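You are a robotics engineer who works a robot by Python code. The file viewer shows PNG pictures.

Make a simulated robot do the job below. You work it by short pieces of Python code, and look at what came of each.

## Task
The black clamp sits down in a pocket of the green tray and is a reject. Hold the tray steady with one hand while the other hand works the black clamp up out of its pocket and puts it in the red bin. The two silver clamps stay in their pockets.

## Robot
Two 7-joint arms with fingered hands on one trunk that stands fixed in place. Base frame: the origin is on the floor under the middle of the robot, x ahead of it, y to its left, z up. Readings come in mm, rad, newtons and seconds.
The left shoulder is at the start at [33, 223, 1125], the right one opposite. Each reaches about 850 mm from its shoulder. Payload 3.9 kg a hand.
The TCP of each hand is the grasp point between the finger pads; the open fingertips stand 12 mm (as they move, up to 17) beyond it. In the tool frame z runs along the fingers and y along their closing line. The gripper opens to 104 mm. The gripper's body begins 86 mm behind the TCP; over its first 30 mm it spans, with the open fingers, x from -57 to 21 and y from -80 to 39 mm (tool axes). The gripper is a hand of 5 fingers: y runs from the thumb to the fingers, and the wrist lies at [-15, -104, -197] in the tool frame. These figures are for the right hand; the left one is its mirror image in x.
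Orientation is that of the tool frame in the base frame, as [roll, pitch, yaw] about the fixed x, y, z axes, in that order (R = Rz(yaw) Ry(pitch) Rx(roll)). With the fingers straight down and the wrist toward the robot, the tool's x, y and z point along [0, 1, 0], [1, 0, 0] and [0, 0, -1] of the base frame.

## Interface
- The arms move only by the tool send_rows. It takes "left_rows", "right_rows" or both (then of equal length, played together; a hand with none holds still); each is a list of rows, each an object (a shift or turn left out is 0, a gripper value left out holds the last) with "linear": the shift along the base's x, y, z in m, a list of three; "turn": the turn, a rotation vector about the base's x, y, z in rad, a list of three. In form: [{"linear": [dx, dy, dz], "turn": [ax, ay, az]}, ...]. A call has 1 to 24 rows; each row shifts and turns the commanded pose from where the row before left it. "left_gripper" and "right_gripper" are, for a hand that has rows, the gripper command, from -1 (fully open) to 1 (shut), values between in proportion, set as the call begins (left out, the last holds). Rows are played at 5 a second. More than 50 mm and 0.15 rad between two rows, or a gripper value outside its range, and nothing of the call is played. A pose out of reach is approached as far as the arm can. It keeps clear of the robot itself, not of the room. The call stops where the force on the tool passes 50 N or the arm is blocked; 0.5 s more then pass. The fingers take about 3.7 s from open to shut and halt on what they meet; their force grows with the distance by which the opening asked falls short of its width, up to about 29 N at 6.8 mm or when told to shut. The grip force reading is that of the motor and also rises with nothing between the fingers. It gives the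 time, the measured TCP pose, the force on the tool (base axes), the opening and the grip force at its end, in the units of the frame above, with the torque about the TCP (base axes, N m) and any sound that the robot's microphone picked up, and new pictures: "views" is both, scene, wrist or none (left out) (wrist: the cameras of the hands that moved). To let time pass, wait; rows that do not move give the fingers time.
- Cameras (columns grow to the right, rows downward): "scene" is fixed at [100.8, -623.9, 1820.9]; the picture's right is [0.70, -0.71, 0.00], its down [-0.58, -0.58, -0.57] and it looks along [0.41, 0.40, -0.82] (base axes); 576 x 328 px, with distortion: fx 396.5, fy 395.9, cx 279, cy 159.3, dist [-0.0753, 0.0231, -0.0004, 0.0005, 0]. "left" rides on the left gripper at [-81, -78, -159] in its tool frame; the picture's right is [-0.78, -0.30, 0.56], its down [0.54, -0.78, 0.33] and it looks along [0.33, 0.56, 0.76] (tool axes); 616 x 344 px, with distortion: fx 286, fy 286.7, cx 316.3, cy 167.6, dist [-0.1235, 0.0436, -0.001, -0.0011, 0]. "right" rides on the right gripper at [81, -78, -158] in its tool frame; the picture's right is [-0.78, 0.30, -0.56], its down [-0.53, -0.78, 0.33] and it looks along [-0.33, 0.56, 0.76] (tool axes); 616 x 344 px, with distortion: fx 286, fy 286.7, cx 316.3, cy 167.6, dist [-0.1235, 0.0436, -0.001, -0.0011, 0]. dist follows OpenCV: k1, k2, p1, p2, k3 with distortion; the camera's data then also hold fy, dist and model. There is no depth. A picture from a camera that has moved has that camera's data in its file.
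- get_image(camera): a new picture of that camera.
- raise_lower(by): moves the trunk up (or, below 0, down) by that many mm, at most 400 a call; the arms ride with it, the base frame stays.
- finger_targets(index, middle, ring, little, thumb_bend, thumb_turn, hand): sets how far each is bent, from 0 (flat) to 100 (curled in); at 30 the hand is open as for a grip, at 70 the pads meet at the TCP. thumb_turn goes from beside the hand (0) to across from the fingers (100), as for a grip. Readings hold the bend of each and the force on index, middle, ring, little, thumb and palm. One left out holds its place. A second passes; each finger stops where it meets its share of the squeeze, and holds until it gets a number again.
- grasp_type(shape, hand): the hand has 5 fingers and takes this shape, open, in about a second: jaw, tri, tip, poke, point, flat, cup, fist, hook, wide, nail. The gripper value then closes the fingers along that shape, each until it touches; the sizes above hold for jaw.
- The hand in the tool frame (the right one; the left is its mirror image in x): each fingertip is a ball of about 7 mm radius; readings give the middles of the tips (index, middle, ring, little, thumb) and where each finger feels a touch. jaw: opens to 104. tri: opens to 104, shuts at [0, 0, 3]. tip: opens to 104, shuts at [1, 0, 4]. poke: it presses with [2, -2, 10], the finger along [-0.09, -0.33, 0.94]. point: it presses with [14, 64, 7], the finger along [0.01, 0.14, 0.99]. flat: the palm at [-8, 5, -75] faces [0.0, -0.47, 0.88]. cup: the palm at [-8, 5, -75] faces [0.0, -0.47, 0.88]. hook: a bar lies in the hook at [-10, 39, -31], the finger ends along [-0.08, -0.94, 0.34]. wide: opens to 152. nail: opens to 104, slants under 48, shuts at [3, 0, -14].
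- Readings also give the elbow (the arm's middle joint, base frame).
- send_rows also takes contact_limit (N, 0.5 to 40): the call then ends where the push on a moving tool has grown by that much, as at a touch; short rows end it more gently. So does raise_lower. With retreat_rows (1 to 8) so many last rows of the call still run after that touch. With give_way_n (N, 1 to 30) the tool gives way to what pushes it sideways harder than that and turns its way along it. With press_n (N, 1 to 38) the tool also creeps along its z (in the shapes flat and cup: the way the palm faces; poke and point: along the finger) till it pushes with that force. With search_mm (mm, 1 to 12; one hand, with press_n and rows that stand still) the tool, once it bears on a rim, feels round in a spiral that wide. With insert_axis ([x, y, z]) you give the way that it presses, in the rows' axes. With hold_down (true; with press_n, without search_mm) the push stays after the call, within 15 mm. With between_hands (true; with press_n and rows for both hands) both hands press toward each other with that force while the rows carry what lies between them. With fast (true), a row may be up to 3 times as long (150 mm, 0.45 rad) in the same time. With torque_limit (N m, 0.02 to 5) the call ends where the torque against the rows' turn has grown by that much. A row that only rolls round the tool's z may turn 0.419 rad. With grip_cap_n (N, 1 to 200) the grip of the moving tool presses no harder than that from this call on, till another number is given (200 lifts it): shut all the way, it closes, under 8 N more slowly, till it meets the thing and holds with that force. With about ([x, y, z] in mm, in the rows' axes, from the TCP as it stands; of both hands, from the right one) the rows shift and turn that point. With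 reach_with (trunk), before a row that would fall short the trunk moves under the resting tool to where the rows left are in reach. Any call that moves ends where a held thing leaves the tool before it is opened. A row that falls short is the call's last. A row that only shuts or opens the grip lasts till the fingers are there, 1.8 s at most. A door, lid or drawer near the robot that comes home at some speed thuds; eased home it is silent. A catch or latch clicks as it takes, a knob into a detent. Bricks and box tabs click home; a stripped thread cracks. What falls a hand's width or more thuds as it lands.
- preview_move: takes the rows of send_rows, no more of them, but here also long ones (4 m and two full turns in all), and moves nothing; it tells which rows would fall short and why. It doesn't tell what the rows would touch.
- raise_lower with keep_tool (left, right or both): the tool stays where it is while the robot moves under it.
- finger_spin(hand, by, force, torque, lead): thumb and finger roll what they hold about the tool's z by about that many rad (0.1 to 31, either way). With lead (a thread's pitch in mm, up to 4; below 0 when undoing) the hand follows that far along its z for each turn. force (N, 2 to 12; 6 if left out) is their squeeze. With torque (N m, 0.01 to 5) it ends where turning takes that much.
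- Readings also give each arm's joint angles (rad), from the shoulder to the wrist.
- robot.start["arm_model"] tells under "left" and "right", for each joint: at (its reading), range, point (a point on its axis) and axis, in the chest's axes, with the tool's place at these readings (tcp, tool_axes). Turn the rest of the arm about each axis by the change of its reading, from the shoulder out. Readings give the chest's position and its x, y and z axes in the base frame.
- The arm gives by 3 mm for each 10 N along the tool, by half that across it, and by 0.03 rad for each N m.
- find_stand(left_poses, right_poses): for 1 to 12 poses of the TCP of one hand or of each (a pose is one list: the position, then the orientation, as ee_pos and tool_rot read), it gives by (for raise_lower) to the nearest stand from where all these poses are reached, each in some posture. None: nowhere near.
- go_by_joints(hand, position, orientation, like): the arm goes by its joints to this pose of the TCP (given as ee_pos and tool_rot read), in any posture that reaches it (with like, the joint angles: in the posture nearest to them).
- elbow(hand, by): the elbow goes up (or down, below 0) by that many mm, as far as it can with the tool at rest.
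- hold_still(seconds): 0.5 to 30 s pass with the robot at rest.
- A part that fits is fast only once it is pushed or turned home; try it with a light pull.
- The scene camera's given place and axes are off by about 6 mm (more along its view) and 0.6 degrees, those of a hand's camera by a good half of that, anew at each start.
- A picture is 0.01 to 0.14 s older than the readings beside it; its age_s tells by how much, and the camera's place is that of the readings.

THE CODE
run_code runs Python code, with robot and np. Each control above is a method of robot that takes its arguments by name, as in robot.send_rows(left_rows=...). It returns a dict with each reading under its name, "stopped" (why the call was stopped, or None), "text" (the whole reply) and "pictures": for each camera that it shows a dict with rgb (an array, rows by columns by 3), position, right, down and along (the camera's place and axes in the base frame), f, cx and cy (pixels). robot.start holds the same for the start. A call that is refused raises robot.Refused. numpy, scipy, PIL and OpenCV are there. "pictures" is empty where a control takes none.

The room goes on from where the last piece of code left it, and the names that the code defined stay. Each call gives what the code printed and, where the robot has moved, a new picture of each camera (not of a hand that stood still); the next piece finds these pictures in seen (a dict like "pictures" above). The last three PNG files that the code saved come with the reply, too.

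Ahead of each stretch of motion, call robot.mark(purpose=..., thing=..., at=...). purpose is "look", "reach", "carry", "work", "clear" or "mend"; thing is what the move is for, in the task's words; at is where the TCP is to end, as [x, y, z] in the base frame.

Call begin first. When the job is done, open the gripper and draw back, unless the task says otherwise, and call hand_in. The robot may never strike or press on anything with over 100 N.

Request:
begin()

```text
The code runs in /workdir/runs/start0.
time: 0.0
left_ee_pos: [362.5, -66.0, 1356.0]
left_tool_rot: [3.14, -0.002, 1.571]
left_ft_force: [-0.2, -0.7, -0.2]
left_torque: [0.01, -0.04, -0.03]
left_opening: 103.5
left_grip_force: 0.0
left_shape: jaw
left_bend: [30.0, 30.0, 30.0, 30.0, 30.0, 97.0]
left_finger forces: [0.0, 0.0, 0.0, 0.0, 0.0, 0.0]
left_fingertips: [[-6.0, 58.3, 3.1], [10.8, 59.0, 3.9], [28.4, 59.9, 0.1], [43.7, 57.3, -18.7], [0.5, -58.9, 2.4]]
left_joint angles: [2.616, 0.012, -1.365, 1.122, -1.361, 1.89, -1.963]
left_elbow: [217.0, 207.4, 1396.9]
right_ee_pos: [251.3, -355.8, 1304.8]
right_tool_rot: [3.141, -0.001, 1.57]
right_ft_force: [0.7, 0.5, 1.4]
right_torque: [-0.01, 0.01, 0.0]
right_opening: 103.7
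right_grip_force: 0.1
right_shape: jaw
right_bend: [30.0, 30.0, 30.0, 30.0, 30.0, 97.0]
right_finger forces: [0.0, 0.0, 0.0, 0.0, 0.1, 0.0]
right_fingertips: [[6.3, 58.2, 3.1], [-11.2, 58.4, 3.5], [-28.8, 58.6, -0.4], [-42.7, 56.4, -19.0], [0.3, -59.4, 2.6]]
right_joint angles: [0.593, 2.175, 0.463, 1.812, 2.224, -1.676, 0.461]
right_elbow: [-48.6, -487.0, 1303.4]
trunk travel left (down, up): [-243.0, 148.0]
chest position: [-8.3, -1.4, 1127.6]
chest axes: [[0.9968, 0.0, -0.0794], [0.0002, 1.0, 0.002], [0.0794, -0.002, 0.9968]]
at 0 s; pictures: scene, right, left
```

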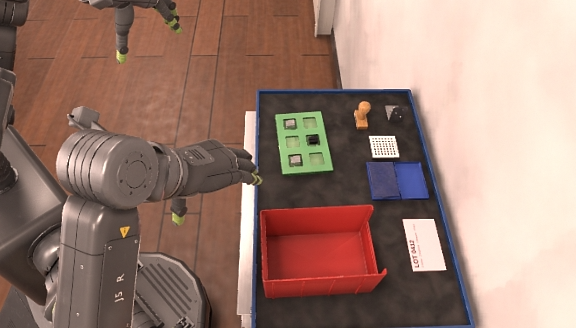

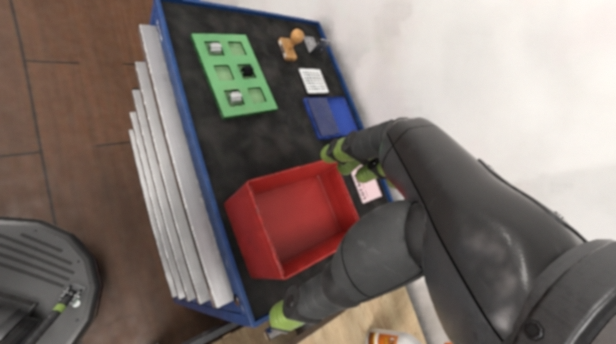

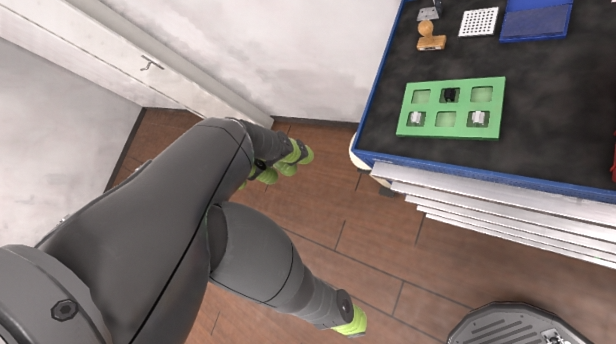

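```python
from PIL import Image
import cv2, json
S=robot.start
print(S.keys())
for k,p in S['pictures'].items():
    print(k,{a:(b if a!='rgb' else b.shape) for a,b in p.items()})
print(S['arm_model'])
def up(p,name,box=None,s=4):
    im=Image.fromarray(p['rgb'])
    if box: im=im.crop(box)
    im=im.resize((im.width*s,im.height*s),Image.BICUBIC); im.save(name)
P0=S['pictures']
up(P0['scene'],'a.png',(240,80,480,320),5)
up(P0['left'],'b.png',(380,50,540,170),8)
up(P0['right'],'c.png',(170,10,330,130),8)
```

```text
dict_keys(['stopped', 'text', 'time', 'left_ee_pos', 'left_tool_rot', 'left_ft_force', 'left_torque', 'left_opening', 'left_grip_force', 'left_shape', 'left_bend', 'left_finger forces', 'left_fingertips', 'left_joint angles', 'left_elbow', 'right_ee_pos', 'right_tool_rot', 'right_ft_force', 'right_torque', 'right_opening', 'right_grip_force', 'right_shape', 'right_bend', 'right_finger forces', 'right_fingertips', 'right_joint angles', 'right_elbow', 'trunk travel left (down, up)', 'chest position', 'chest axes', 'pictures', 'arm_model'])
scene {'position': array([ 100.8, -623.9, 1820.9]), 'right': array([ 0.7042, -0.71  ,  0.    ]), 'down': array([-0.5825, -0.5778, -0.5717]), 'along': array([ 0.4059,  0.4026, -0.8204]), 'f': 396.5, 'cx': 279.0, 'cy': 159.3, 'fy': 395.9, 'dist': array([-0.0753,  0.0231, -0.0004,  0.0005,  0.    ]), 'model': 'radial', 'age_s': 0.1, 'rgb': (328, 576, 3)}
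right {'position': array([ 172.8, -275. , 1462.8]), 'right': array([ 0.2957, -0.7762,  0.5568]), 'down': array([-0.7771, -0.5345, -0.3322]), 'along': array([ 0.5555, -0.3344, -0.7613]), 'f': 286.0, 'cx': 316.3, 'cy': 167.6, 'fy': 286.7, 'dist': array([-0.1235,  0.0436, -0.001 , -0.0011,  0.    ]), 'model': 'radial', 'age_s': 0.049, 'rgb': (344, 616, 3)}
left {'position': array([ 284.4, -148.3, 1515.6]), 'right': array([-0.2953, -0.7757, -0.5578]), 'down': array([-0.7768,  0.5347, -0.3326]), 'along': array([ 0.5563,  0.3352, -0.7604]), 'f': 286.0, 'cx': 316.3, 'cy': 167.6, 'fy': 286.7, 'dist': array([-0.1235,  0.0436, -0.001 , -0.0011,  0.    ]), 'model': 'radial', 'age_s': 0.04, 'rgb': (344, 616, 3)}
{'left': {'at': [2.6166, 0.01152, -1.36415, 1.12242, -1.36101, 1.89002, -1.96262], 'range': [[-1.15192, 2.96706], [-0.40143, 2.56563], [-2.56563, 2.56563], [0.03491, 2.51327], [-2.86234, 2.86234], [-2.00713, 2.00713], [-3.00197, 3.00197]], 'point': [[40.6, 155.8, 0.3], [40.7, 225.3, 0.2], [90.0, 226.6, 85.2], [201.6, 210.0, 285.8], [218.1, 134.0, 346.7], [231.0, -46.1, 445.1], [267.5, -46.3, 403.9]], 'axis': [[-0.0002, -1.0, 0.002], [-0.865, 0.0011, 0.5017], [-0.5017, -0.0131, -0.865], [0.8478, -0.2064, -0.4886], [-0.0624, 0.876, -0.4783], [0.6917, 0.3835, 0.612], [-0.6635, 0.0029, 0.7481]], 'slides': [False, False, False, False, False, False, False], 'tcp': [350.8, -61.8, 256.8], 'tool_axes': [[0.0007, 1.0, -0.0033], [0.9968, -0.0004, 0.0797], [0.0797, -0.0033, -0.9968]]}, 'right': {'at': [0.59306, 2.17398, 0.46164, 1.812, 2.22337, -1.67499, 0.46007], 'range': [[-1.15192, 2.96706], [-0.40143, 2.56563], [-2.56563, 2.56563], [0.03491, 2.51327], [-2.86234, 2.86234], [-2.00713, 2.00713], [-3.00197, 3.00197]], 'point': [[40.6, -151.3, 0.9], [40.6, -220.8, 1.1], [9.4, -301.6, 47.5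], [-52.5, -485.2, 171.9], [1.8, -457.0, 249.5], [124.8, -365.9, 386.8], [161.3, -366.0, 345.6]], 'axis': [[-0.0002, -1.0, 0.002], [-0.8296, -0.001, -0.5584], [-0.3169, -0.8225, 0.4723], [-0.7812, 0.5087, 0.3619], [0.5981, 0.4433, 0.6677], [0.3319, -0.8953, 0.2971], [0.6633, -0.0025, -0.7484]], 'slides': [False, False, False, False, False, False, False], 'tcp': [244.6, -351.5, 198.4], 'tool_axes': [[0.0004, 1.0, -0.0029], [0.9968, -0.0002, 0.0794], [0.0794, -0.003, -0.9968]]}}
at 0 s; pictures: a.png, b.png, c.png
```

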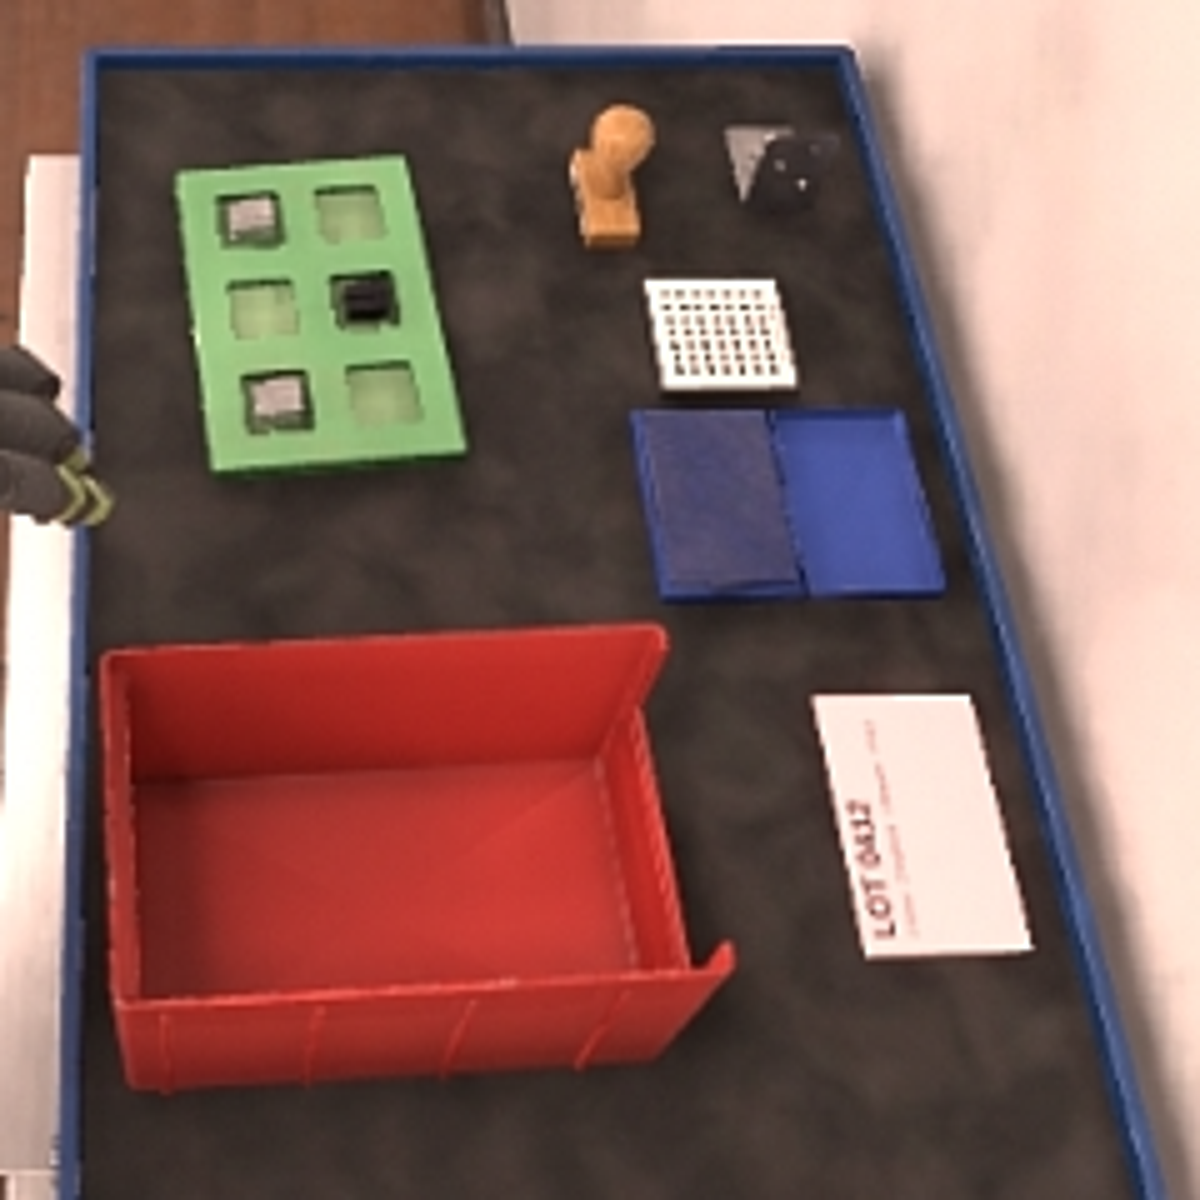

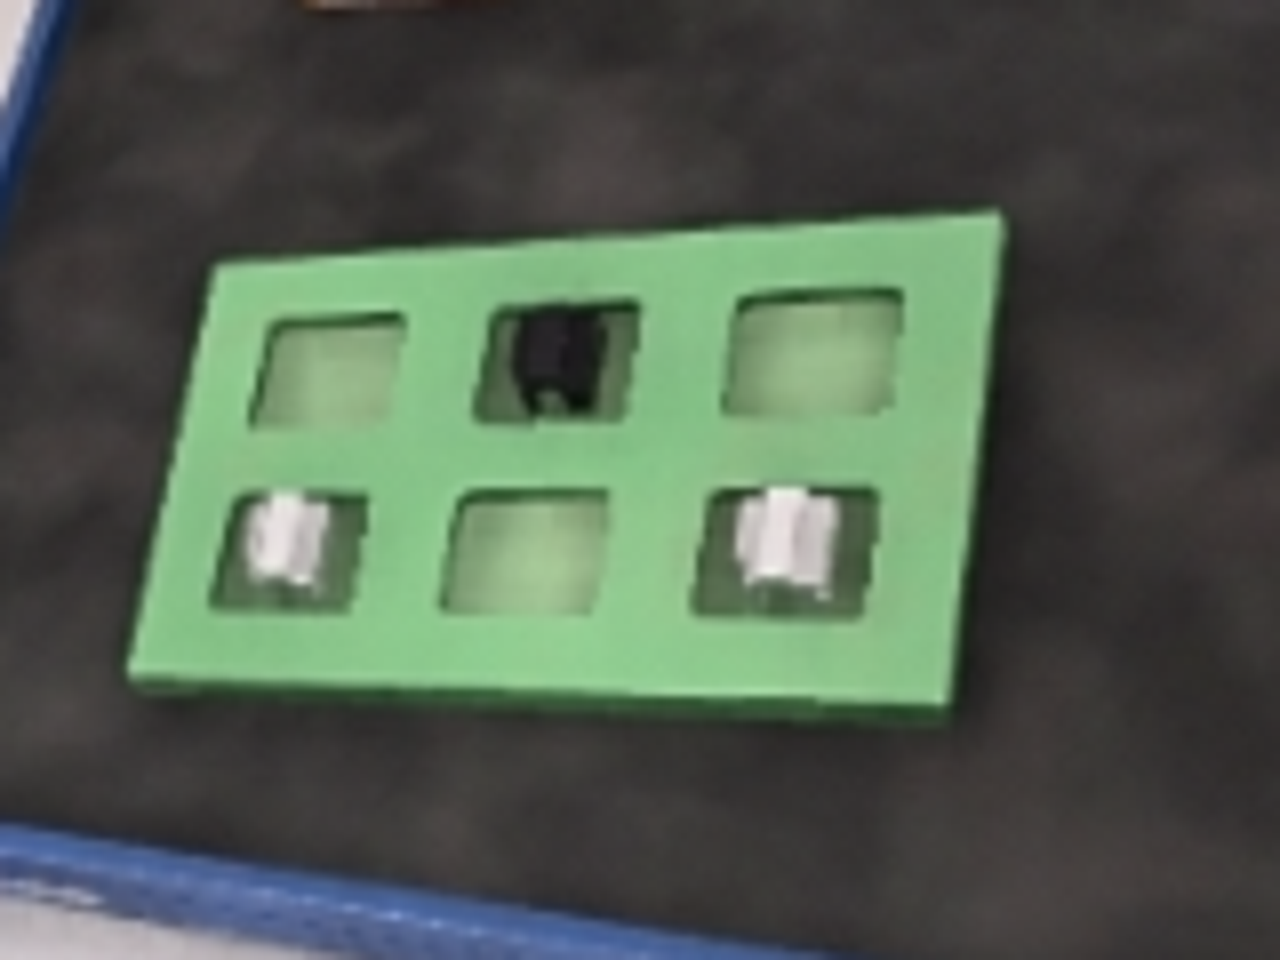

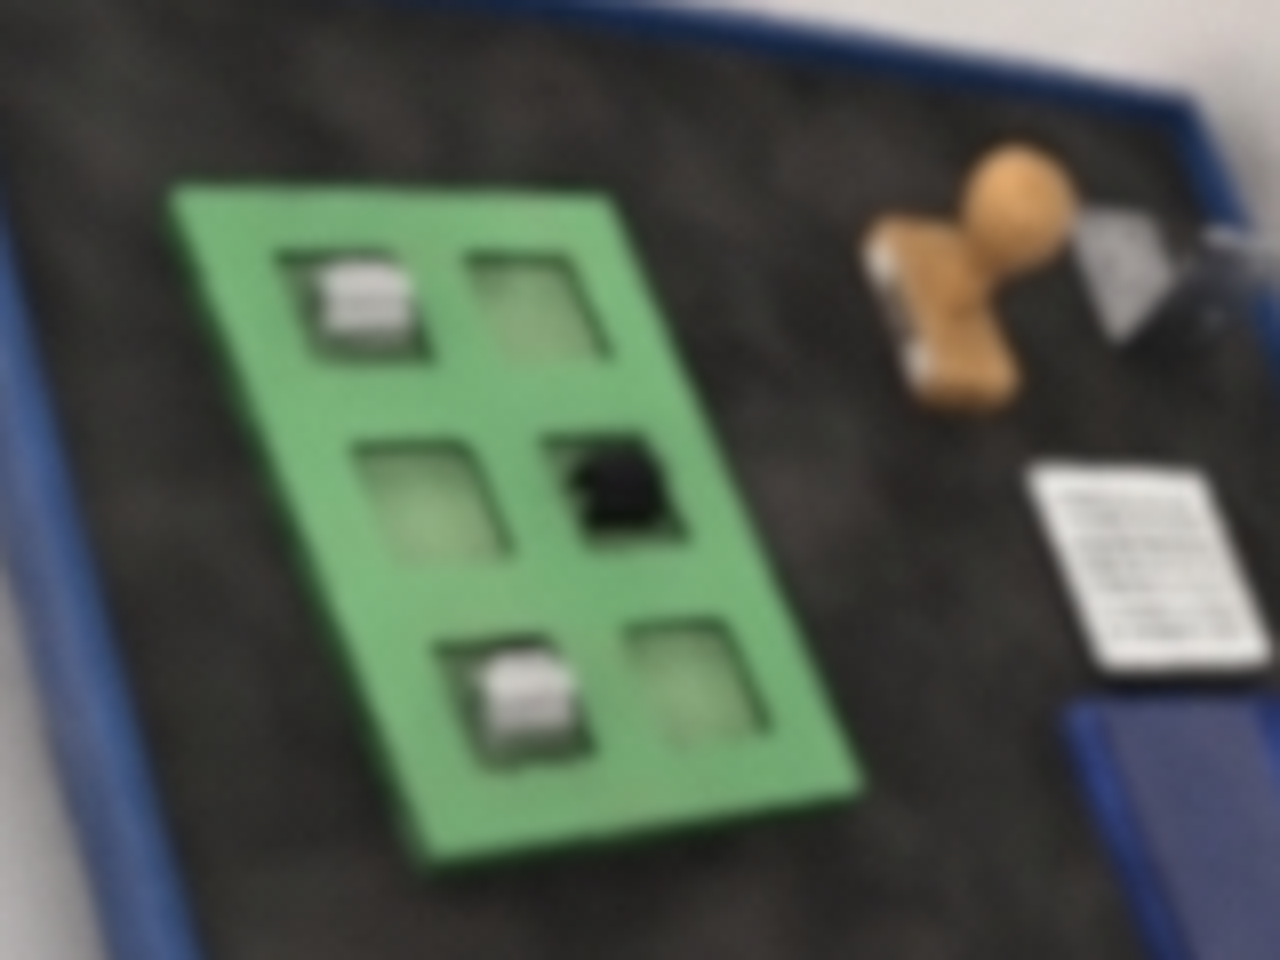

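```python
def Kd(p): return np.array([[p['f'],0,p['cx']],[0,p['fy'],p['cy']],[0,0,1.]]),np.array(p['dist'],float)
def Rc(p): return np.array([p['right'],p['down'],p['along']],float)
def ray(p,uv):
    K,d=Kd(p)
    n=cv2.undistortPointsIter(np.array([[uv]],float),K,d,None,None,(3,100,1e-9))[0,0]
    v=Rc(p).T@np.array([n[0],n[1],1]); return np.array(p['position'],float),v/np.linalg.norm(v)
def proj(p,X):
    K,d=Kd(p); X=np.atleast_2d(np.array(X,float))
    c=(X-p['position'])@Rc(p).T
    return cv2.projectPoints(c,np.zeros(3),np.zeros(3),K,d)[0][:,0]
def tri(obs):
    A=np.zeros((3,3));b=np.zeros(3)
    for p,uv in obs:
        o,v=ray(p,uv);M=np.eye(3)-np.outer(v,v);A+=M;b+=M@o
    X=np.linalg.solve(A,b)
    return X,[np.round(proj(p,X)[0]-uv,1) for p,uv in obs]
def onz(p,uv,z):
    o,v=ray(p,uv);return o+v*(z-o[2])/v[2]
def un(pt,o,s): return np.array([o[0]+(pt[0]+.5)/s-.5,o[1]+(pt[1]+.5)/s-.5])
sc=lambda pt:(P0['scene'],un(pt,(240,80),5)); le=lambda pt:(P0['left'],un(pt,(380,50),8)); ri=lambda pt:(P0['right'],un(pt,(170,10),8))
pts={'A':[(178,172),(128,668),(170,188)],'B':[(405,156),(217,265),(608,195)],'C':[(467,450),(1003,210),(865,790)],'D':[(212,470),(950,703),(425,860)],
'blk':[(367,295),(555,345),(625,485)],'s1':[(250,212),(283,535),(368,290)],'s2':[(279,395),(785,530),(528,682)]}
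T={}
for k,(a,b,c) in pts.items():
    X,r=tri([sc(a),le(b),ri(c)]);T[k]=X;print(k,X.round(1),r, tri([le(b),ri(c)])[0].round(1))
for a,b in ['AB','BC','CD','DA']: print(a,b,np.linalg.norm(T[a]-T[b]),(T[b]-T[a]).round(1))
```

```text
A [ 601.2 -119.5 1013.9] [array([1.7, 0.3]), array([2.4, 2.6]), array([-0.7, -3.9])] [ 632.  -114.4  976.1]
B [ 696.5 -196.6 1011.6] [array([1.1, 0.4]), array([1.8, 1.1]), array([-0.9, -2.8])] [ 726.4 -197.3  981.4]
C [ 579.5 -341.6 1005.1] [array([ 1.4, -0.4]), array([2.7, 1.7]), array([-0.9, -2. ])] [ 600.4 -349.8  978.8]
D [ 483.2 -261.6 1006.2] [array([ 1.9, -0.6]), array([2.9, 3. ]), array([-0.8, -2.4])] [ 500.3 -265.8  978.2]
blk [ 610.9 -246.8 1013.4] [array([1.5, 0. ]), array([2.7, 2.2]), array([-0.8, -3.2])] [ 639.9 -251.   978.9]
s1 [ 604.9 -169.7 1020.5] [array([ 1.7, -0. ]), array([2.8, 2. ]), array([-1.4, -3.5])] [ 636.  -168.3  983.6]
s2 [ 534.4 -257.5 1015.8] [array([ 1.8, -0.9]), array([2.9, 2.5]), array([-1. , -1.9])] [ 553.7 -261.1  990.3]
A B 122.59612362995927 [ 95.3 -77.1  -2.3]
B C 186.37462118734797 [-117.  -144.9   -6.5]
C D 125.21720868575994 [-96.3  80.    1.1]
D A 184.88150928876843 [118.1 142.1   7.7]
at 0 s; pictures: none, as the robot has not moved
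```

```python
from scipy.spatial.transform import Rotation as Rot
def avg(cam,n=6):
    ps=[robot.get_image(camera=cam)['pictures'][cam] for i in range(n)]
    p=dict(ps[0]); p['rgb']=np.mean([q['rgb'] for q in ps],0).round().astype(np.uint8)
    print(cam,np.abs(ps[0]['rgb'].astype(int)-ps[1]['rgb']).mean())
    return p
Q0={c:avg(c) for c in ['scene','left','right']}
def tips(r,h):
    R=Rot.from_euler('xyz',r[h+'_tool_rot']).as_matrix()
    return np.array(r[h+'_ee_pos'])+np.array(r[h+'_fingertips'])@R.T
def show(p,name,box=None,s=4,pts=None,gamma=1,rad=None,lines=None):
    a=(255*(p['rgb']/255.)**gamma).astype(np.uint8)
    if box is None: box=(0,0,a.shape[1],a.shape[0])
    im=Image.fromarray(a).crop(box); im=np.array(im.resize((im.width*s,im.height*s),Image.LANCZOS))
    f=lambda uv:(int(round((uv[0]-box[0]+.5)*s-.5)),int(round((uv[1]-box[1]+.5)*s-.5)))
    if pts is not None:
        for X,uv in zip(np.atleast_2d(pts),proj(p,pts)):
            cv2.circle(im,f(uv),2,(255,0,0),-1)
            if rad: cv2.circle(im,f(uv),int(rad*p['f']*s/((X-p['position'])@p['along'])),(255,0,0),1)
    if lines is not None:
        for L in lines:
            uv=proj(p,L)
            for i in range(len(uv)-1): cv2.line(im,f(uv[i]),f(uv[i+1]),(255,0,255),1)
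    if name: Image.fromarray(im).save(name)
    return im
show(Q0['left'],'a.png',(400,75,500,140),13,gamma=.6)
show(Q0['scene'],'b.png',(100,0,340,240),5,np.vstack([tips(S,'left'),tips(S,'right')]),rad=7,gamma=.7)
Image.fromarray(np.hstack([show(Q0['left'],None,(230,110,390,344),4,tips(S,'left'),rad=7),show(Q0['right'],None,(250,110,410,344),4,tips(S,'right'),rad=7)])).save('c.png')
```

```text
scene 0.817113750564589
left 2.0347390013087687
right 5.4699156221685294
at 0 s; pictures: a.png, b.png, c.png
```

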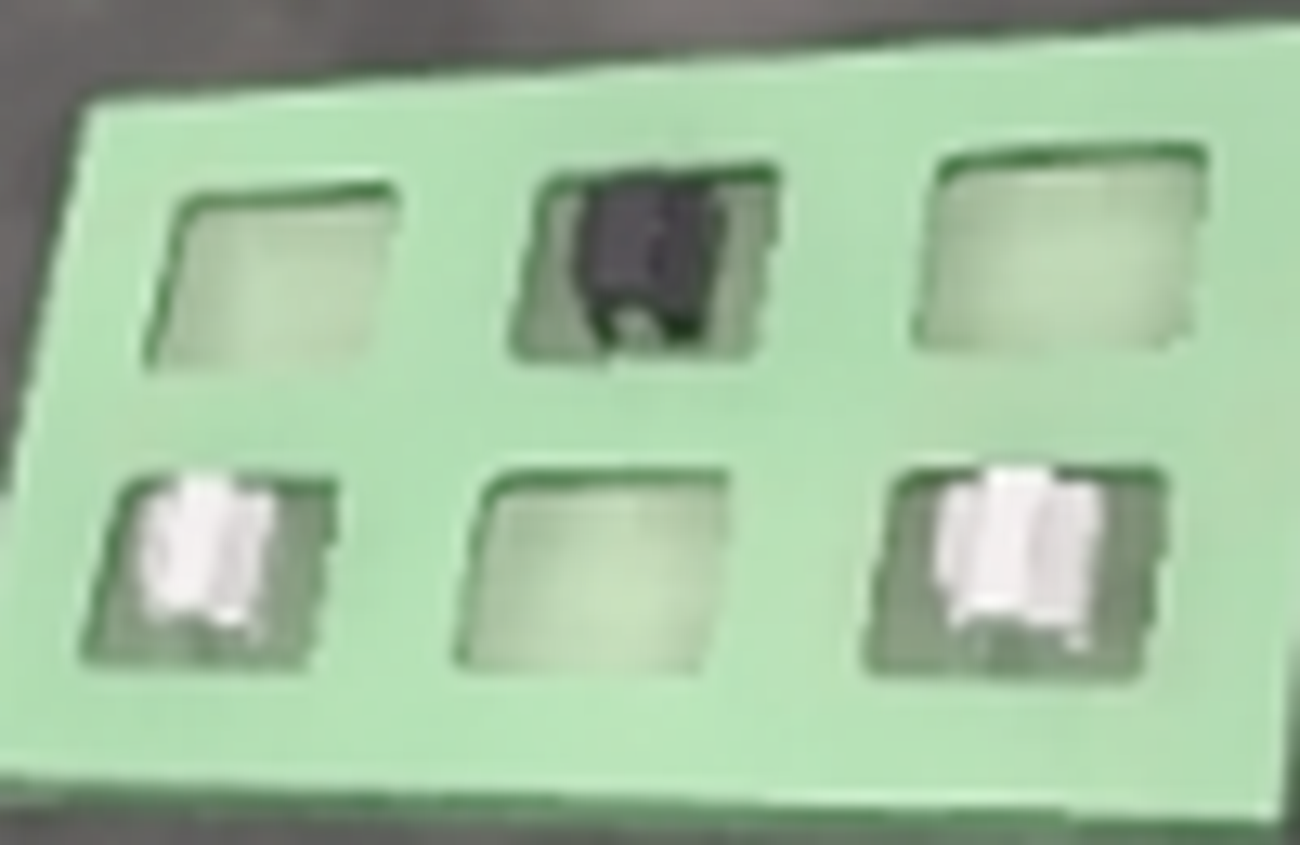

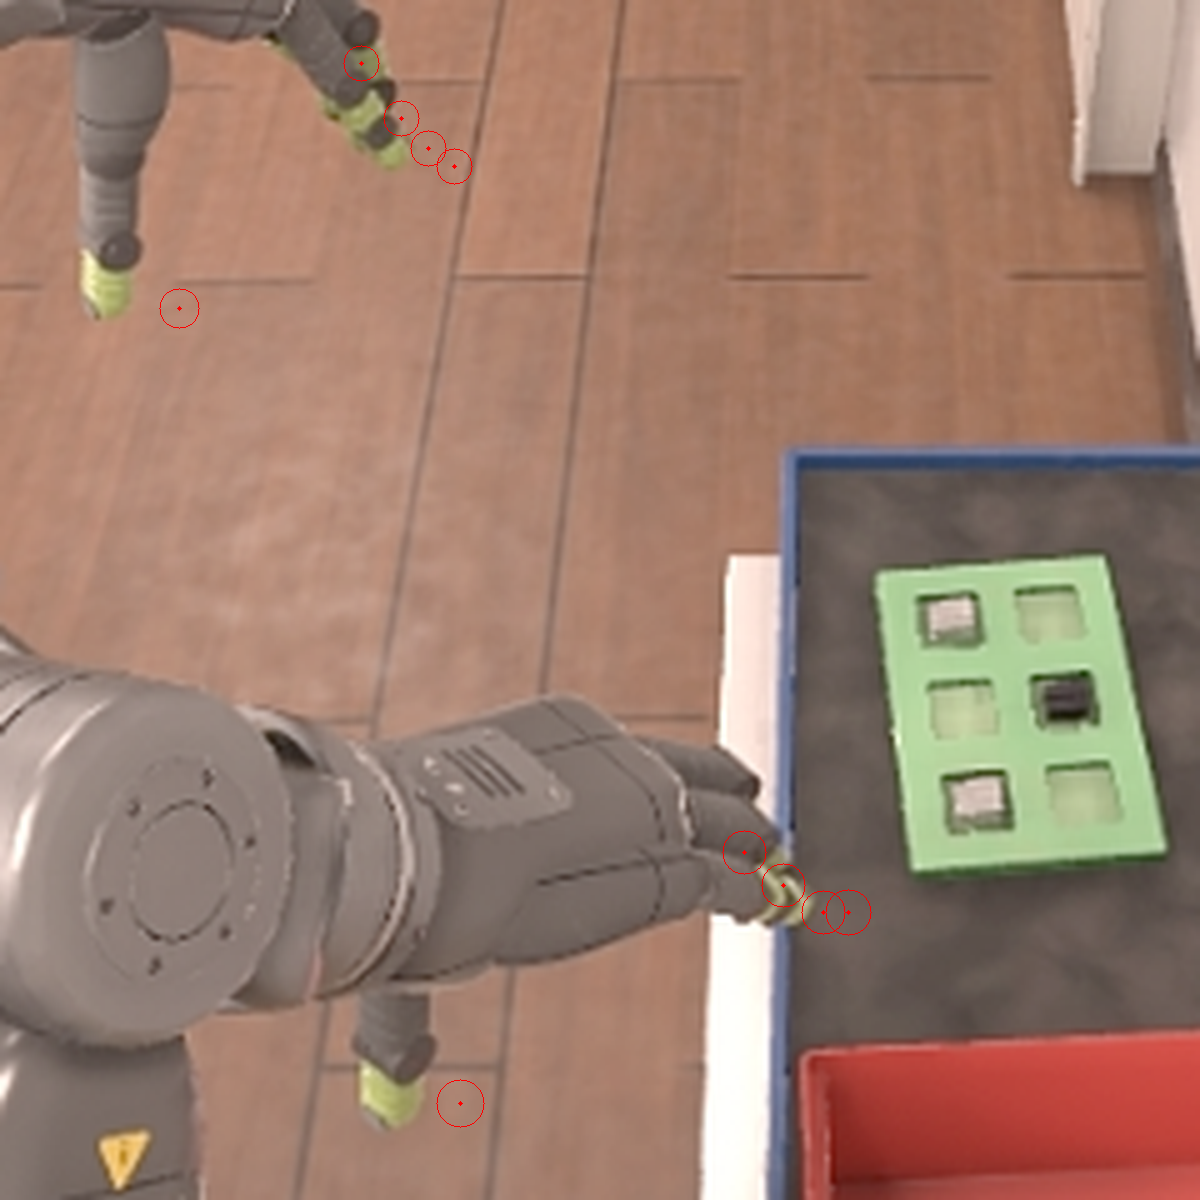

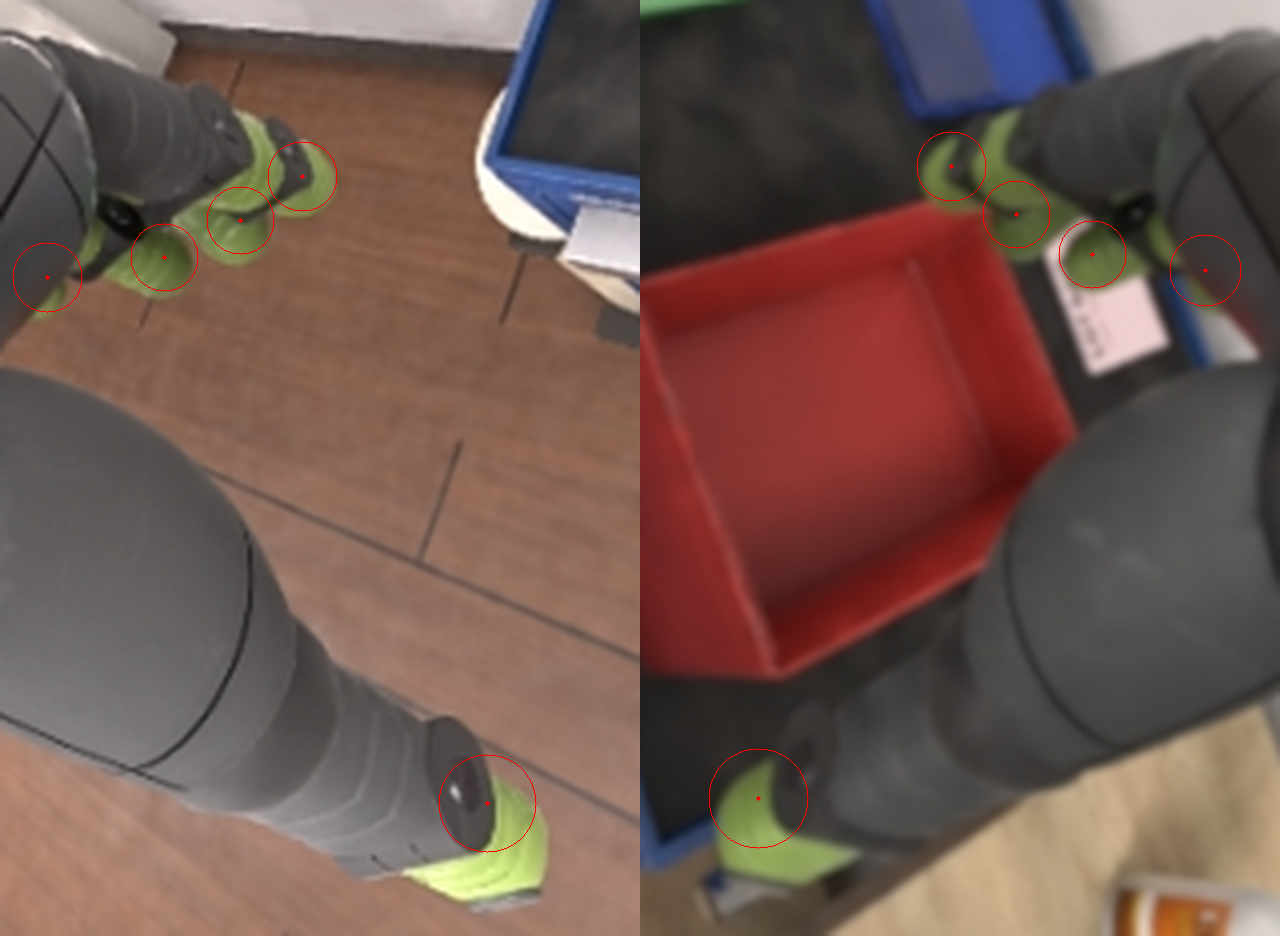

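```python
from scipy.optimize import least_squares
def corr(p,e):
    q=dict(p); R=Rc(p); q['position']=np.array(p['position'])+R.T@e[:3]
    R2=Rot.from_rotvec(e[3:]).as_matrix()@R; q['right'],q['down'],q['along']=R2; return q
def trayX(t,a,b,dz=0): # a along u (near->far), b along v (left->right), from the centre
    u=np.array([np.cos(t[3]),np.sin(t[3]),0]);v=np.array([u[1],-u[0],0])
    return t[:3]+a*u+b*v+[0,0,dz]
cs={'A':(-1,-1),'B':(1,-1),'C':(1,1),'D':(-1,1)}
OBS=[]
for k in 'ABCD':
    a,b,c=pts[k]; OBS+= [('scene',)+sc(a)+(k,),('left',)+le(b)+(k,),('right',)+ri(c)+(k,)]
tl,tr=tips(S,'left'),tips(S,'right')
FIX=[('scene',P0['scene'],un((107,297),(100,0),5),tl[4],1.5),('scene',P0['scene'],un((392,150),(100,0),5),tl[0],1),('scene',P0['scene'],un((390,1100),(100,0),5),tr[4],1.5),('scene',P0['scene'],un((792,903),(100,0),5),tr[3],1.5),
('left',P0['left'],un((302,180),(230,110),4),tl[0],1.5),('left',P0['left'],un((237,229),(230,110),4),tl[1],1.5),
('right',P0['right'],un((955-640,174),(250,110),4),tr[0],1.5),('right',P0['right'],un((1020-640,224),(250,110),4),tr[1],1.5)]
cams=['scene','left','right']
def res(x):
    E={c:x[6*i:6*i+6] for i,c in enumerate(cams)}; t=x[18:]; r=[]
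    for c,p,uv,k in OBS: r+=list((proj(corr(p,E[c]),trayX(t,cs[k][0]*t[4]/2,cs[k][1]*t[5]/2))[0]-uv)/.5)
    for c,p,uv,X,s in FIX: r+=list((proj(corr(p,E[c]),X)[0]-uv)/s)
    for c in cams:
        k=1 if c=='scene' else .55
        r+=list(E[c][:3]/(np.array([6,6,10])*k))+list(E[c][3:]/(.0105*k))
    return np.array(r)
x0=np.r_[np.zeros(18),610,-230,985,-.68,125,190]
s=least_squares(res,x0,x_scale='jac');x=s.x;print(x[:18].reshape(3,6).round(3),x[18:].round(3),s.cost,np.sqrt(np.diag(np.linalg.inv(s.jac.T@s.jac)))[18:].round(2))
E={c:x[6*i:6*i+6] for i,c in enumerate(cams)};t=x[18:]
C0={c:corr(P0[c],E[c]) for c in cams}
def loc(X):
    u=np.array([np.cos(t[3]),np.sin(t[3]),0]);v=np.array([u[1],-u[0],0]);d=X-t[:3];return np.array([d@u,d@v,d[2]]).round(1)
for k in ['blk','s1','s2']:
    a,b,c=pts[k];X,r=tri([(C0['scene'],sc(a)[1]),(C0['left'],le(b)[1]),(C0['right'],ri(c)[1])]);print(k,X.round(1),loc(X),r)
for q in [(143,372),(180,197),(398,180),(365,370),(505,362),(538,178),(782,160),(755,358),(910,350),(935,157),(1210,143),(1190,345),(78,667),(120,478),(340,478),(308,670),(452,670),(485,475),(733,467),(703,675),(860,678),(893,470),(1170,467),(1143,682)]:
    print(loc(onz(C0['left'],un(q,(400,75),13),t[2])))
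# bin rim
for a,b in [((104,655),(248,181)),((118,1003),(284,279))]:
    X,r=tri([(C0['scene'],sc(a)[1]),(C0['right'],np.array(b,float))]);print('bin',X.round(),loc(X),r)
zb=X[2]
for a in [(104,655),(660,627),(730,945),(118,1003)]: print(onz(C0['scene'],sc(a)[1],zb).round())
X,r=tri([(C0['scene'],sc((622,135))[1]),(C0['right'],ri((1020,205))[1]),(C0['left'],np.array([425.5,28]))]);print('stamp',X.round(),loc(X),r)
for a in [(88,50),(850,50),(1160,1190),(65,1190)]: print('cart',loc(onz(C0['scene'],sc(a)[1],t[2])))
```

```text
[[ 1.0033e+01  9.0000e-01  8.4050e+00  4.0000e-03 -1.2000e-02 -6.0000e-03]
 [ 4.0000e-02 -1.2620e+00  2.7240e+00  1.0000e-03 -0.0000e+00 -2.0000e-03]
 [-2.7700e-01 -1.9620e+00  5.8700e+00 -0.0000e+00 -1.0000e-03 -3.0000e-03]] [ 6.17082e+02 -2.32398e+02  9.77396e+02 -7.05000e-01  1.29034e+02
  1.98611e+02] 9.09955728879587 [5.   1.78 6.48 0.   1.55 2.23]
blk [ 638.3 -250.9  982.1] [28.2  0.3  4.7] [array([0.2, 0. ]), array([0.3, 0.3]), array([-0.1, -0.5])]
s1 [ 635.1 -169.1  985.9] [-27.3 -59.9   8.5] [array([ 0.3, -0.2]), array([ 0.4, -0. ]), array([-0.6, -0.2])]
s2 [ 557.1 -261.9  986.3] [-26.5  61.3   8.9] [array([ 0.1, -0.5]), array([-0. ,  0.1]), array([-0. ,  0.5])]
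[  9.7 -80.4   0. ]
[ 43.7 -80.3   0. ]
[ 44.7 -43.    0. ]
[  8.8 -42.5   0. ]
[  9.6 -20.    0. ]
[ 43.7 -20.    0. ]
[44.7 17.9  0. ]
[ 9.3 18.5  0. ]
[10.  41.1  0. ]
[43.9 40.7  0. ]
[44.  79.3  0. ]
[ 9.8 80.   0. ]
[-45.4 -80.7   0. ]
[-10.4 -80.4   0. ]
[-11.  -43.2   0. ]
[-45.3 -42.2   0. ]
[-44.9 -19.4   0. ]
[-10.7 -19.9   0. ]
[-9.7 17.9  0. ]
[-44.9  18.5   0. ]
[-44.9  41.    0. ]
[-10.4  41.2   0. ]
[-10.2  79.4   0. ]
[-44.6  79.5   0. ]
bin [ 356. -346. 1093.] [-125.3  255.3  115.2] [array([ 0.4, -0.8]), array([-0.4,  1.1])]
bin [ 259. -452. 1090.] [-130.7  399.   112.5] [array([ 0.3, -0.3]), array([-0.2,  0.5])]
[ 355. -345. 1090.]
[ 524. -501. 1090.]
[ 434. -602. 1090.]
[ 258. -452. 1090.]
stamp [ 787. -296. 1025.] [171.  -61.8  48. ] [array([-0.2,  0.1]), array([-0. ,  0.4]), array([-0.5, -0.5])]
cart [-107.7 -197.9    0. ]
cart [ 341.  -159.6    0. ]
cart [288.5 486.3  -0. ]
cart [-158.9  439.     0. ]
at 0 s; pictures: none, as the robot has not moved
```

```python
np.set_printoptions(suppress=True,linewidth=160)
def UV():
    u=np.array([np.cos(t[3]),np.sin(t[3]),0]);return u,np.array([u[1],-u[0],0])
def ori(az,tilt=0,roll=0):
    y=np.array([np.cos(np.radians(az)),np.sin(np.radians(az)),0]);z=np.array([0,0,-1.]);x=np.cross(y,z)
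    R=np.c_[x,y,z]
    return Rot.from_rotvec(y*np.radians(roll)).as_matrix()@Rot.from_rotvec(-x*np.radians(tilt)).as_matrix()@R
def pose(r,h): return np.array(r[h+'_ee_pos'],float),Rot.from_euler('xyz',r[h+'_tool_rot']).as_matrix()
def rows_to(p0,R0,p1,R1,step=35,ang=.12,n=None):
    w=Rot.from_matrix(R1@R0.T).as_rotvec();d=np.array(p1)-p0
    if n is None: n=int(max(1,np.ceil(np.linalg.norm(d)/step),np.ceil(np.linalg.norm(w)/ang)))
    return [{'linear':(d/n/1000).tolist(),'turn':(w/n).tolist()} for i in range(n)]
RL=ori(-70,33)
tipL=np.array([-2,-2,10.])
pL=trayX(t,-15,-30,0)-RL@tipL
print(RL.round(2),pL)
robot.mark(purpose='reach',thing='green tray',at=pL.round().tolist())
r=robot.grasp_type(shape='poke',hand='left');print(r['text'])
print(robot.preview_move(left_rows=rows_to(*pose(r,'left'),pL,RL))['text'])
RR=ori(49.6);pR=trayX(t,28,0,10)
print(robot.preview_move(right_rows=rows_to(*pose(S,'right'),pR,RR))['text'])
print(robot.preview_move(right_rows=rows_to(*pose(S,'right'),pR,RR,n=20),left_rows=rows_to(*pose(r,'left'),pL,RL,n=20))['text'])
```

```text
[[ 0.94  0.29  0.19]
 [ 0.34 -0.79 -0.51]
 [ 0.    0.54 -0.84]] [ 625.69350854 -195.60440321  986.87242845]
time: 1.6
left_ee_pos: [362.1, -66.0, 1356.3]
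left_tool_rot: [3.14, -0.003, 1.571]
left_ft_force: [0.3, -0.1, -0.6]
left_torque: [-0.01, 0.01, -0.02]
left_opening: 0.0
left_grip_force: 0.0
left_shape: poke
left_bend: [65.0, 92.0, 92.0, 92.0, 100.0, 95.0]
left_finger forces: [0.0, 0.0, 0.0, 0.0, 0.0, 0.0]
left_fingertips: [[-1.5, 7.7, 5.4], [9.3, -3.4, -45.0], [25.5, -7.0, -50.9], [37.5, -8.6, -55.4], [-10.4, 0.4, -37.3]]
left_joint angles: [2.618, 0.01, -1.363, 1.122, -1.361, 1.89, -1.963]
left_elbow: [217.0, 207.4, 1396.9]
right_ee_pos: [250.9, -355.7, 1305.1]
right_tool_rot: [3.14, -0.001, 1.57]
right_ft_force: [-0.5, -0.2, 0.0]
right_torque: [-0.03, 0.01, 0.01]
right_opening: 103.7
right_grip_force: 0.0
right_shape: jaw
right_bend: [30.0, 30.0, 30.0, 30.0, 30.0, 97.0]
right_finger forces: [0.0, 0.0, 0.0, 0.0, 0.1, 0.1]
right_fingertips: [[6.3, 58.2, 3.1], [-11.2, 58.4, 3.5], [-28.8, 58.6, -0.4], [-42.7, 56.4, -19.0], [0.3, -59.4, 2.6]]
right_joint angles: [0.593, 2.175, 0.463, 1.812, 2.224, -1.676, 0.461]
right_elbow: [-48.6, -487.0, 1303.4]
trunk travel left (down, up): [-243.0, 148.0]
chest position: [-8.5, -1.5, 1127.6]
chest axes: [[0.9969, 0.0002, -0.0793], [0.0, 1.0, 0.002], [0.0793, -0.002, 0.9969]]
left hand would fall short: row 13, 14 (row 13: joint 7 at its end (1 is at the shoulder); short by 33.0 mm and 0.087 rad; another posture of the arm reaches the last pose; with reach_with the robot looks for a place from which the rows are in reach)
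left fingertips at the last pose, as now bent (base frame): [[627.0, -205.0, 986.0], [625.0, -168.0, 1022.0], [638.0, -157.0, 1024.0], [649.0, -147.0, 1028.0], [610.0, -181.0, 1018.0]]
every row is in reach
right fingertips at the last pose, as now bent (base frame): [[672.0, -202.0, 984.0], [686.0, -213.0, 983.0], [699.0, -224.0, 987.0], [709.0, -235.0, 1006.0], [601.0, -295.0, 985.0]]
left hand would fall short: row 18, 19, 20 (row 18: joint 7 at its end (1 is at the shoulder); short by 22.0 mm and 0.07 rad; another posture of the arm reaches the last pose; with reach_with the robot looks for a place from which the rows are in reach)
left fingertips at the last pose, as now bent (base frame): [[628.0, -205.0, 985.0], [626.0, -167.0, 1022.0], [639.0, -156.0, 1024.0], [649.0, -147.0, 1028.0], [611.0, -181.0, 1017.0]]
right fingertips at the last pose, as now bent (base frame): [[673.0, -201.0, 984.0], [687.0, -212.0, 983.0], [700.0, -223.0, 987.0], [710.0, -234.0, 1006.0], [602.0, -294.0, 985.0]]
at 2 s; pictures: scene, left
```

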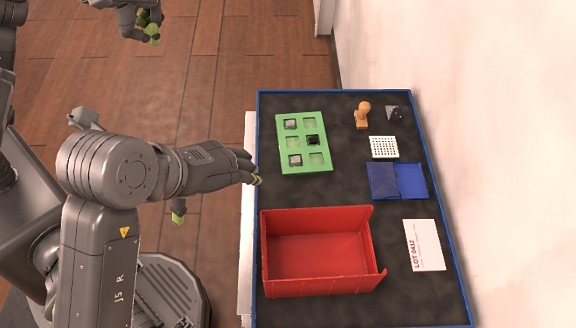

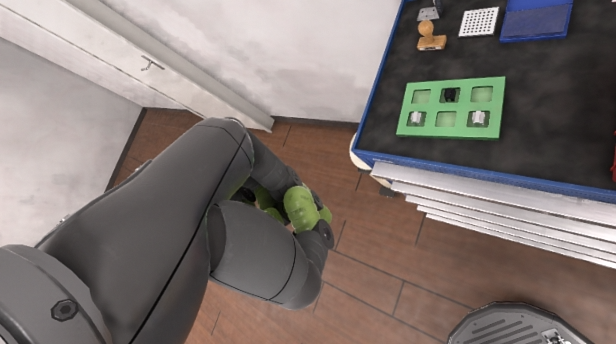

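```python
AM=S['arm_model']
def fk(h,q,r=S,allp=False):
    m=AM[h];Rr=np.eye(3);tt=np.zeros(3);P=[]
    for i in range(7):
        a=np.array(m['axis'][i]);p=np.array(m['point'][i]);P.append(Rr@p+tt)
        Ri=Rot.from_rotvec(a/np.linalg.norm(a)*(q[i]-m['at'][i])).as_matrix()
        tt=tt+Rr@(p-Ri@p);Rr=Rr@Ri
    Cx=np.array(r['chest axes']).T;c=np.array(r['chest position'])
    pos=c+Cx@(Rr@np.array(m['tcp'])+tt);R=Cx@Rr@np.array(m['tool_axes']).T
    if allp: return pos,R,np.array([c+Cx@p for p in P])
    return pos,R
def ik(h,p,R,q0,r=S,w=3):
    lo,hi=np.array(AM[h]['range']).T
    def f(q):
        a,B=fk(h,q,r);return np.r_[a-p,300*Rot.from_matrix(B@R.T).as_rotvec(),w*(q-q0)]
    s=least_squares(f,np.clip(q0,lo+1e-3,hi-1e-3),bounds=(lo,hi));return s.x,np.linalg.norm(s.fun[:6])
def track(h,r,way,n=8):
    q=np.array(r[h+'_joint angles']);p0,R0=pose(r,h)
    for p1,R1 in way:
        w=Rot.from_matrix(R1@R0.T).as_rotvec()
        for i in range(1,n+1): q,e=ik(h,p0+(p1-p0)*i/n,Rot.from_rotvec(w*i/n).as_matrix()@R0,q,r)
        p0,R0=p1,R1
    return q,e
print(fk('left',S['left_joint angles'],allp=True))
for az,ti,ro in [(-70,33,0),(-70,20,0),(-60,20,0),(-50,25,0),(-80,20,0),(-90,25,0),(-60,25,20),(-60,25,-20),(-45,25,-25),(-45,25,25),(-70,10,0)]:
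    R=ori(az,ti,ro);p=trayX(t,-15,-30,0)-R@tipL
    q,e=track('left',r,[(p,R)]);P=fk('left',q,allp=True)[2]
    print(az,ti,ro,q.round(2),round(e,1),'elbow',P[3].round(),'wr',P[5].round(),'cam',loc(p+R@[-81,-78,-159]))
    print('   ',robot.preview_move(left_rows=rows_to(*pose(r,'left'),p,R))['text'].split('\n')[0][:150])
```

```text
(array([ 362.2297991 ,  -63.38484341, 1355.45043043]), array([[-0.00025103,  0.99993844, -0.0003971 ],
       [ 1.00000668,  0.00032643, -0.00134306],
       [-0.00138174, -0.0003984 , -0.99994494]]), array([[  32.22506   ,  154.3994    , 1124.987     ],
       [  32.33071921,  223.8996    , 1125.01832664],
       [  88.27038921,  225.0767567 , 1205.80049982],
       [ 215.57057528,  208.18222196, 1396.78522857],
       [ 236.97098265,  132.1009207 , 1456.03238541],
       [ 257.89120772,  -48.14669579, 1552.76355638],
       [ 290.972554  ,  -48.23659792, 1508.77385153]]))
-70 33 0 [ 1.74  0.1  -1.85  1.22 -1.57  0.1  -3.  ] 52.5 elbow [ 359.  236. 1150.] wr [ 514.  -17. 1088.] cam [-189.5  -38.3  100.3]
    left hand would fall short: row 13, 14 (row 13: joint 7 at its end (1 is at the shoulder); short by 33.0 mm and 0.087 rad; another posture of the arm 
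-70 20 0 [ 1.77  0.04 -1.77  1.17 -1.57  0.4  -3.  ] 65.4 elbow [ 359.  216. 1160.] wr [ 511.  -43. 1125.] cam [-166.4  -25.1  132.8]
    left hand would fall short: row 12, 13, 14 (row 12: joint 7 at its end (1 is at the shoulder); short by 17.0 mm and 0.052 rad; another posture of the 
-60 20 0 [ 1.74 -0.01 -1.7   1.05 -1.57  0.49 -3.  ] 26.5 elbow [ 359.  202. 1150.] wr [ 527.  -49. 1132.] cam [-163.2    1.1  132.8]
    left hand would fall short: row 14 (row 14: joint 7 at its end (1 is at the shoulder); short by 34.0 mm and 0.07 rad; another posture of the arm reach
-50 25 0 [ 1.7   0.   -1.66  1.08 -1.88  0.47 -2.69] 0.1 elbow [ 360.  205. 1138.] wr [ 522.  -51. 1122.] cam [-166.5   24.5  121. ]
    every row is in reach
-80 20 0 [ 1.82  0.06 -1.86  1.26 -1.57  0.3  -3.  ] 104.5 elbow [ 357.  225. 1174.] wr [ 496.  -39. 1116.] cam [-164.9  -51.5  132.8]
    left hand would fall short: row 11, 12, 13, 14 (row 11: joint 7 at its end (1 is at the shoulder); short by 21.0 mm and 0.07 rad; the last pose is in 
-90 25 0 [ 1.88  0.08 -2.02  1.35 -1.57  0.03 -3.  ] 139.1 elbow [ 354.  231. 1190.] wr [ 486.  -22. 1091.] cam [-166.1  -85.6  121. ]
    left hand would fall short: row 10, 11, 12, 13, 14 (row 10: joint 7 at its end (1 is at the shoulder); short by 15.0 mm and 0.052 rad; the last pose i
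-60 25 20 [ 1.78 -0.01 -1.8   1.14 -1.99  0.38 -2.82] 0.1 elbow [ 358.  200. 1162.] wr [ 506.  -60. 1119.] cam [-186.    31.9   86.7]
    every row is in reach
-60 25 -20 [ 1.52  0.05 -1.38  1.05 -1.57  0.57 -3.  ] 43.8 elbow [ 358.  221. 1087.] wr [ 543.  -18. 1112.] cam [-158.2  -46.1  140.8]
    left hand would fall short: row 13, 14 (row 13: joint 7 at its end (1 is at the shoulder); short by 15.0 mm and 0.035 rad; another posture of the arm 
-45 25 -25 [ 1.53  0.03 -1.42  0.99 -1.63  0.5  -2.79] 0.1 elbow [ 358.  215. 1088.] wr [ 552.  -18. 1101.] cam [-156.5  -20.9  143.1]
    every row is in reach
-45 25 25 [ 1.85 -0.11 -1.9   1.19 -2.42  0.66 -2.23] 0.0 elbow [ 351.  168. 1182.] wr [ 465. -105. 1116.] cam [-164.7   81.1   76.3]
    every row is in reach
-70 10 0 [ 1.79 -0.02 -1.72  1.1  -1.57  0.62 -3.  ] 77.9 elbow [ 357.  196. 1166.] wr [ 508.  -66. 1148.] cam [-144.6  -12.8  153.2]
    left hand would fall short: row 12, 13, 14 (row 12: joint 7 at its end (1 is at the shoulder); short by 31.0 mm and 0.087 rad; another posture of the
at 2 s; pictures: scene
```

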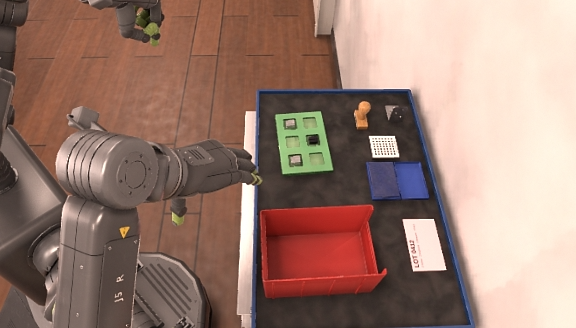

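```python
for az,ti,ro in [(-48,28,-15),(-45,30,-15),(-48,25,-15)]:
    R=ori(az,ti,ro);p=trayX(t,-22,-31,-8)-R@tipL
    q,e=track('left',r,[(p,R)]);P=fk('left',q,allp=True)[2]
    print(az,ti,ro,q.round(2),round(e,1),'elbow',P[3].round(),'wr',P[5].round(),'cam',loc(p+R@[-81,-78,-159]))
    print('   ',robot.preview_move(left_rows=rows_to(*pose(r,'left'),p,R))['text'].split('\n')[0][:150])
q,e=track('right',r,[(pR,RR)]);print(q.round(2),e,fk('right',q,allp=True)[2].round())
RL=ori(-45,28,-15);pL=trayX(t,-22,-31,0)-RL@tipL
def smooth(p0,R0,p1,R1,via=None,step=42,ang=.13):
    p0=np.array(p0,float);p1=np.array(p1,float)
    w=Rot.from_matrix(R1@R0.T).as_rotvec()
    cp=[p0]+([] if via is None else [np.array(v,float) for v in via])+[p1]
    from math import comb
    for n in range(2,25):
        a=np.linspace(0,1,n+1);s=.45*a+.55*(3*a**2-2*a**3);m=len(cp)-1
        P=sum(comb(m,i)*((1-s)**(m-i)*s**i)[:,None]*cp[i] for i in range(m+1))
        d=np.diff(P,axis=0);ds=np.diff(s)
        if np.linalg.norm(d,axis=1).max()<=step and ds.max()*np.linalg.norm(w)<=ang: break
    return [{'linear':(d[i]/1000).tolist(),'turn':(w*ds[i]).tolist()} for i in range(n)]
rows=smooth(*pose(r,'left'),pL+[0,0,55],RL,via=[pL+[-40,25,170]])
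pv=robot.preview_move(left_rows=rows+[{'linear':[0,0,-.065]}])['text'];print(len(rows),pv)
if pv.startswith('every'):
    robot.mark(purpose='reach',thing='green tray',at=pL.round().tolist())
    r=robot.send_rows(left_rows=rows,views='both');print(r['text']);r1=r
    P1=avg('left',4)
    show(P1,'a.png',(260,60,560,280),4,pts=[trayX(t,a*t[4]/2,b*t[5]/2) for a,b in cs.values()],gamma=.7)
```

```text
-48 28 -15 [ 1.6   0.07 -1.59  1.1  -1.78  0.39 -2.66] 0.1 elbow [ 360.  228. 1108.] wr [ 533.  -21. 1095.] cam [-173.4   -3.9  122.1]
    every row is in reach
-45 30 -15 [ 1.67  0.08 -1.73  1.17 -2.09  0.31 -2.22] 0.1 elbow [ 360.  231. 1128.] wr [ 520.  -23. 1089.] cam [-175.7    5.1  117.1]
    every row is in reach
-48 25 -15 [ 1.58  0.05 -1.52  1.05 -1.71  0.48 -2.79] 0.1 elbow [ 360.  219. 1103.] wr [ 540.  -24. 1105.] cam [-167.    -5.   129.4]
    every row is in reach
[-1.09  2.5   0.95  1.05  2.47 -0.91 -0.77] 0.05379249618499789 [[  32. -153. 1125.]
 [  32. -222. 1125.]
 [ 105. -281. 1156.]
 [ 288. -404. 1220.]
 [ 386. -395. 1215.]
 [ 582. -340. 1185.]
 [ 604. -315. 1141.]]
15 every row is in reach
left fingertips at the last pose, as now bent (base frame): [[626.0, -197.0, 975.0], [618.0, -159.0, 1010.0], [626.0, -144.0, 1009.0], [632.0, -131.0, 1010.0], [610.0, -178.0, 1010.0]]
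time: 5.2
left_ee_pos: [621.6, -190.0, 1040.3]
left_tool_rot: [2.656, 0.262, 0.785]
left_ft_force: [0.0, -0.2, 1.2]
left_torque: [-0.02, 0.0, 0.01]
left_opening: 0.0
left_grip_force: 0.0
left_shape: poke
left_bend: [71.0, 93.0, 95.0, 96.0, 100.0, 100.0]
left_finger forces: [0.0, 0.0, 0.1, 0.0, 0.0, 0.0]
left_fingertips: [[-2.9, 0.9, 3.0], [8.5, -3.6, -47.2], [25.0, -7.1, -55.0], [36.5, -7.8, -62.3], [-5.7, -2.7, -41.4]]
left_joint angles: [1.737, 0.084, -1.602, 1.145, -1.806, 0.459, -2.496]
left_elbow: [356.3, 229.0, 1153.6]
right_ee_pos: [252.4, -356.7, 1304.3]
right_tool_rot: [3.141, -0.001, 1.57]
right_ft_force: [1.1, 0.2, 0.4]
right_torque: [-0.01, 0.02, 0.02]
right_opening: 103.7
right_grip_force: 0.1
right_shape: jaw
right_bend: [30.0, 30.0, 30.0, 30.0, 30.0, 97.0]
right_finger forces: [0.0, 0.1, 0.1, 0.1, 0.1, 0.0]
right_fingertips: [[6.3, 58.2, 3.1], [-11.2, 58.4, 3.5], [-28.8, 58.6, -0.4], [-42.7, 56.4, -19.0], [0.3, -59.4, 2.6]]
right_joint angles: [0.593, 2.173, 0.461, 1.813, 2.224, -1.676, 0.461]
right_elbow: [-48.6, -487.0, 1303.4]
left joints allow a turn about the tool's z of: [0.0, -1.571]
trunk travel left (down, up): [-243.0, 148.0]
chest position: [-7.1, -1.8, 1129.6]
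chest axes: [[0.9968, 0.0002, -0.0802], [0.0, 1.0, 0.0019], [0.0802, -0.0019, 0.9968]]
left 11.099924179502668
at 5 s; pictures: scene, left, a.png
```

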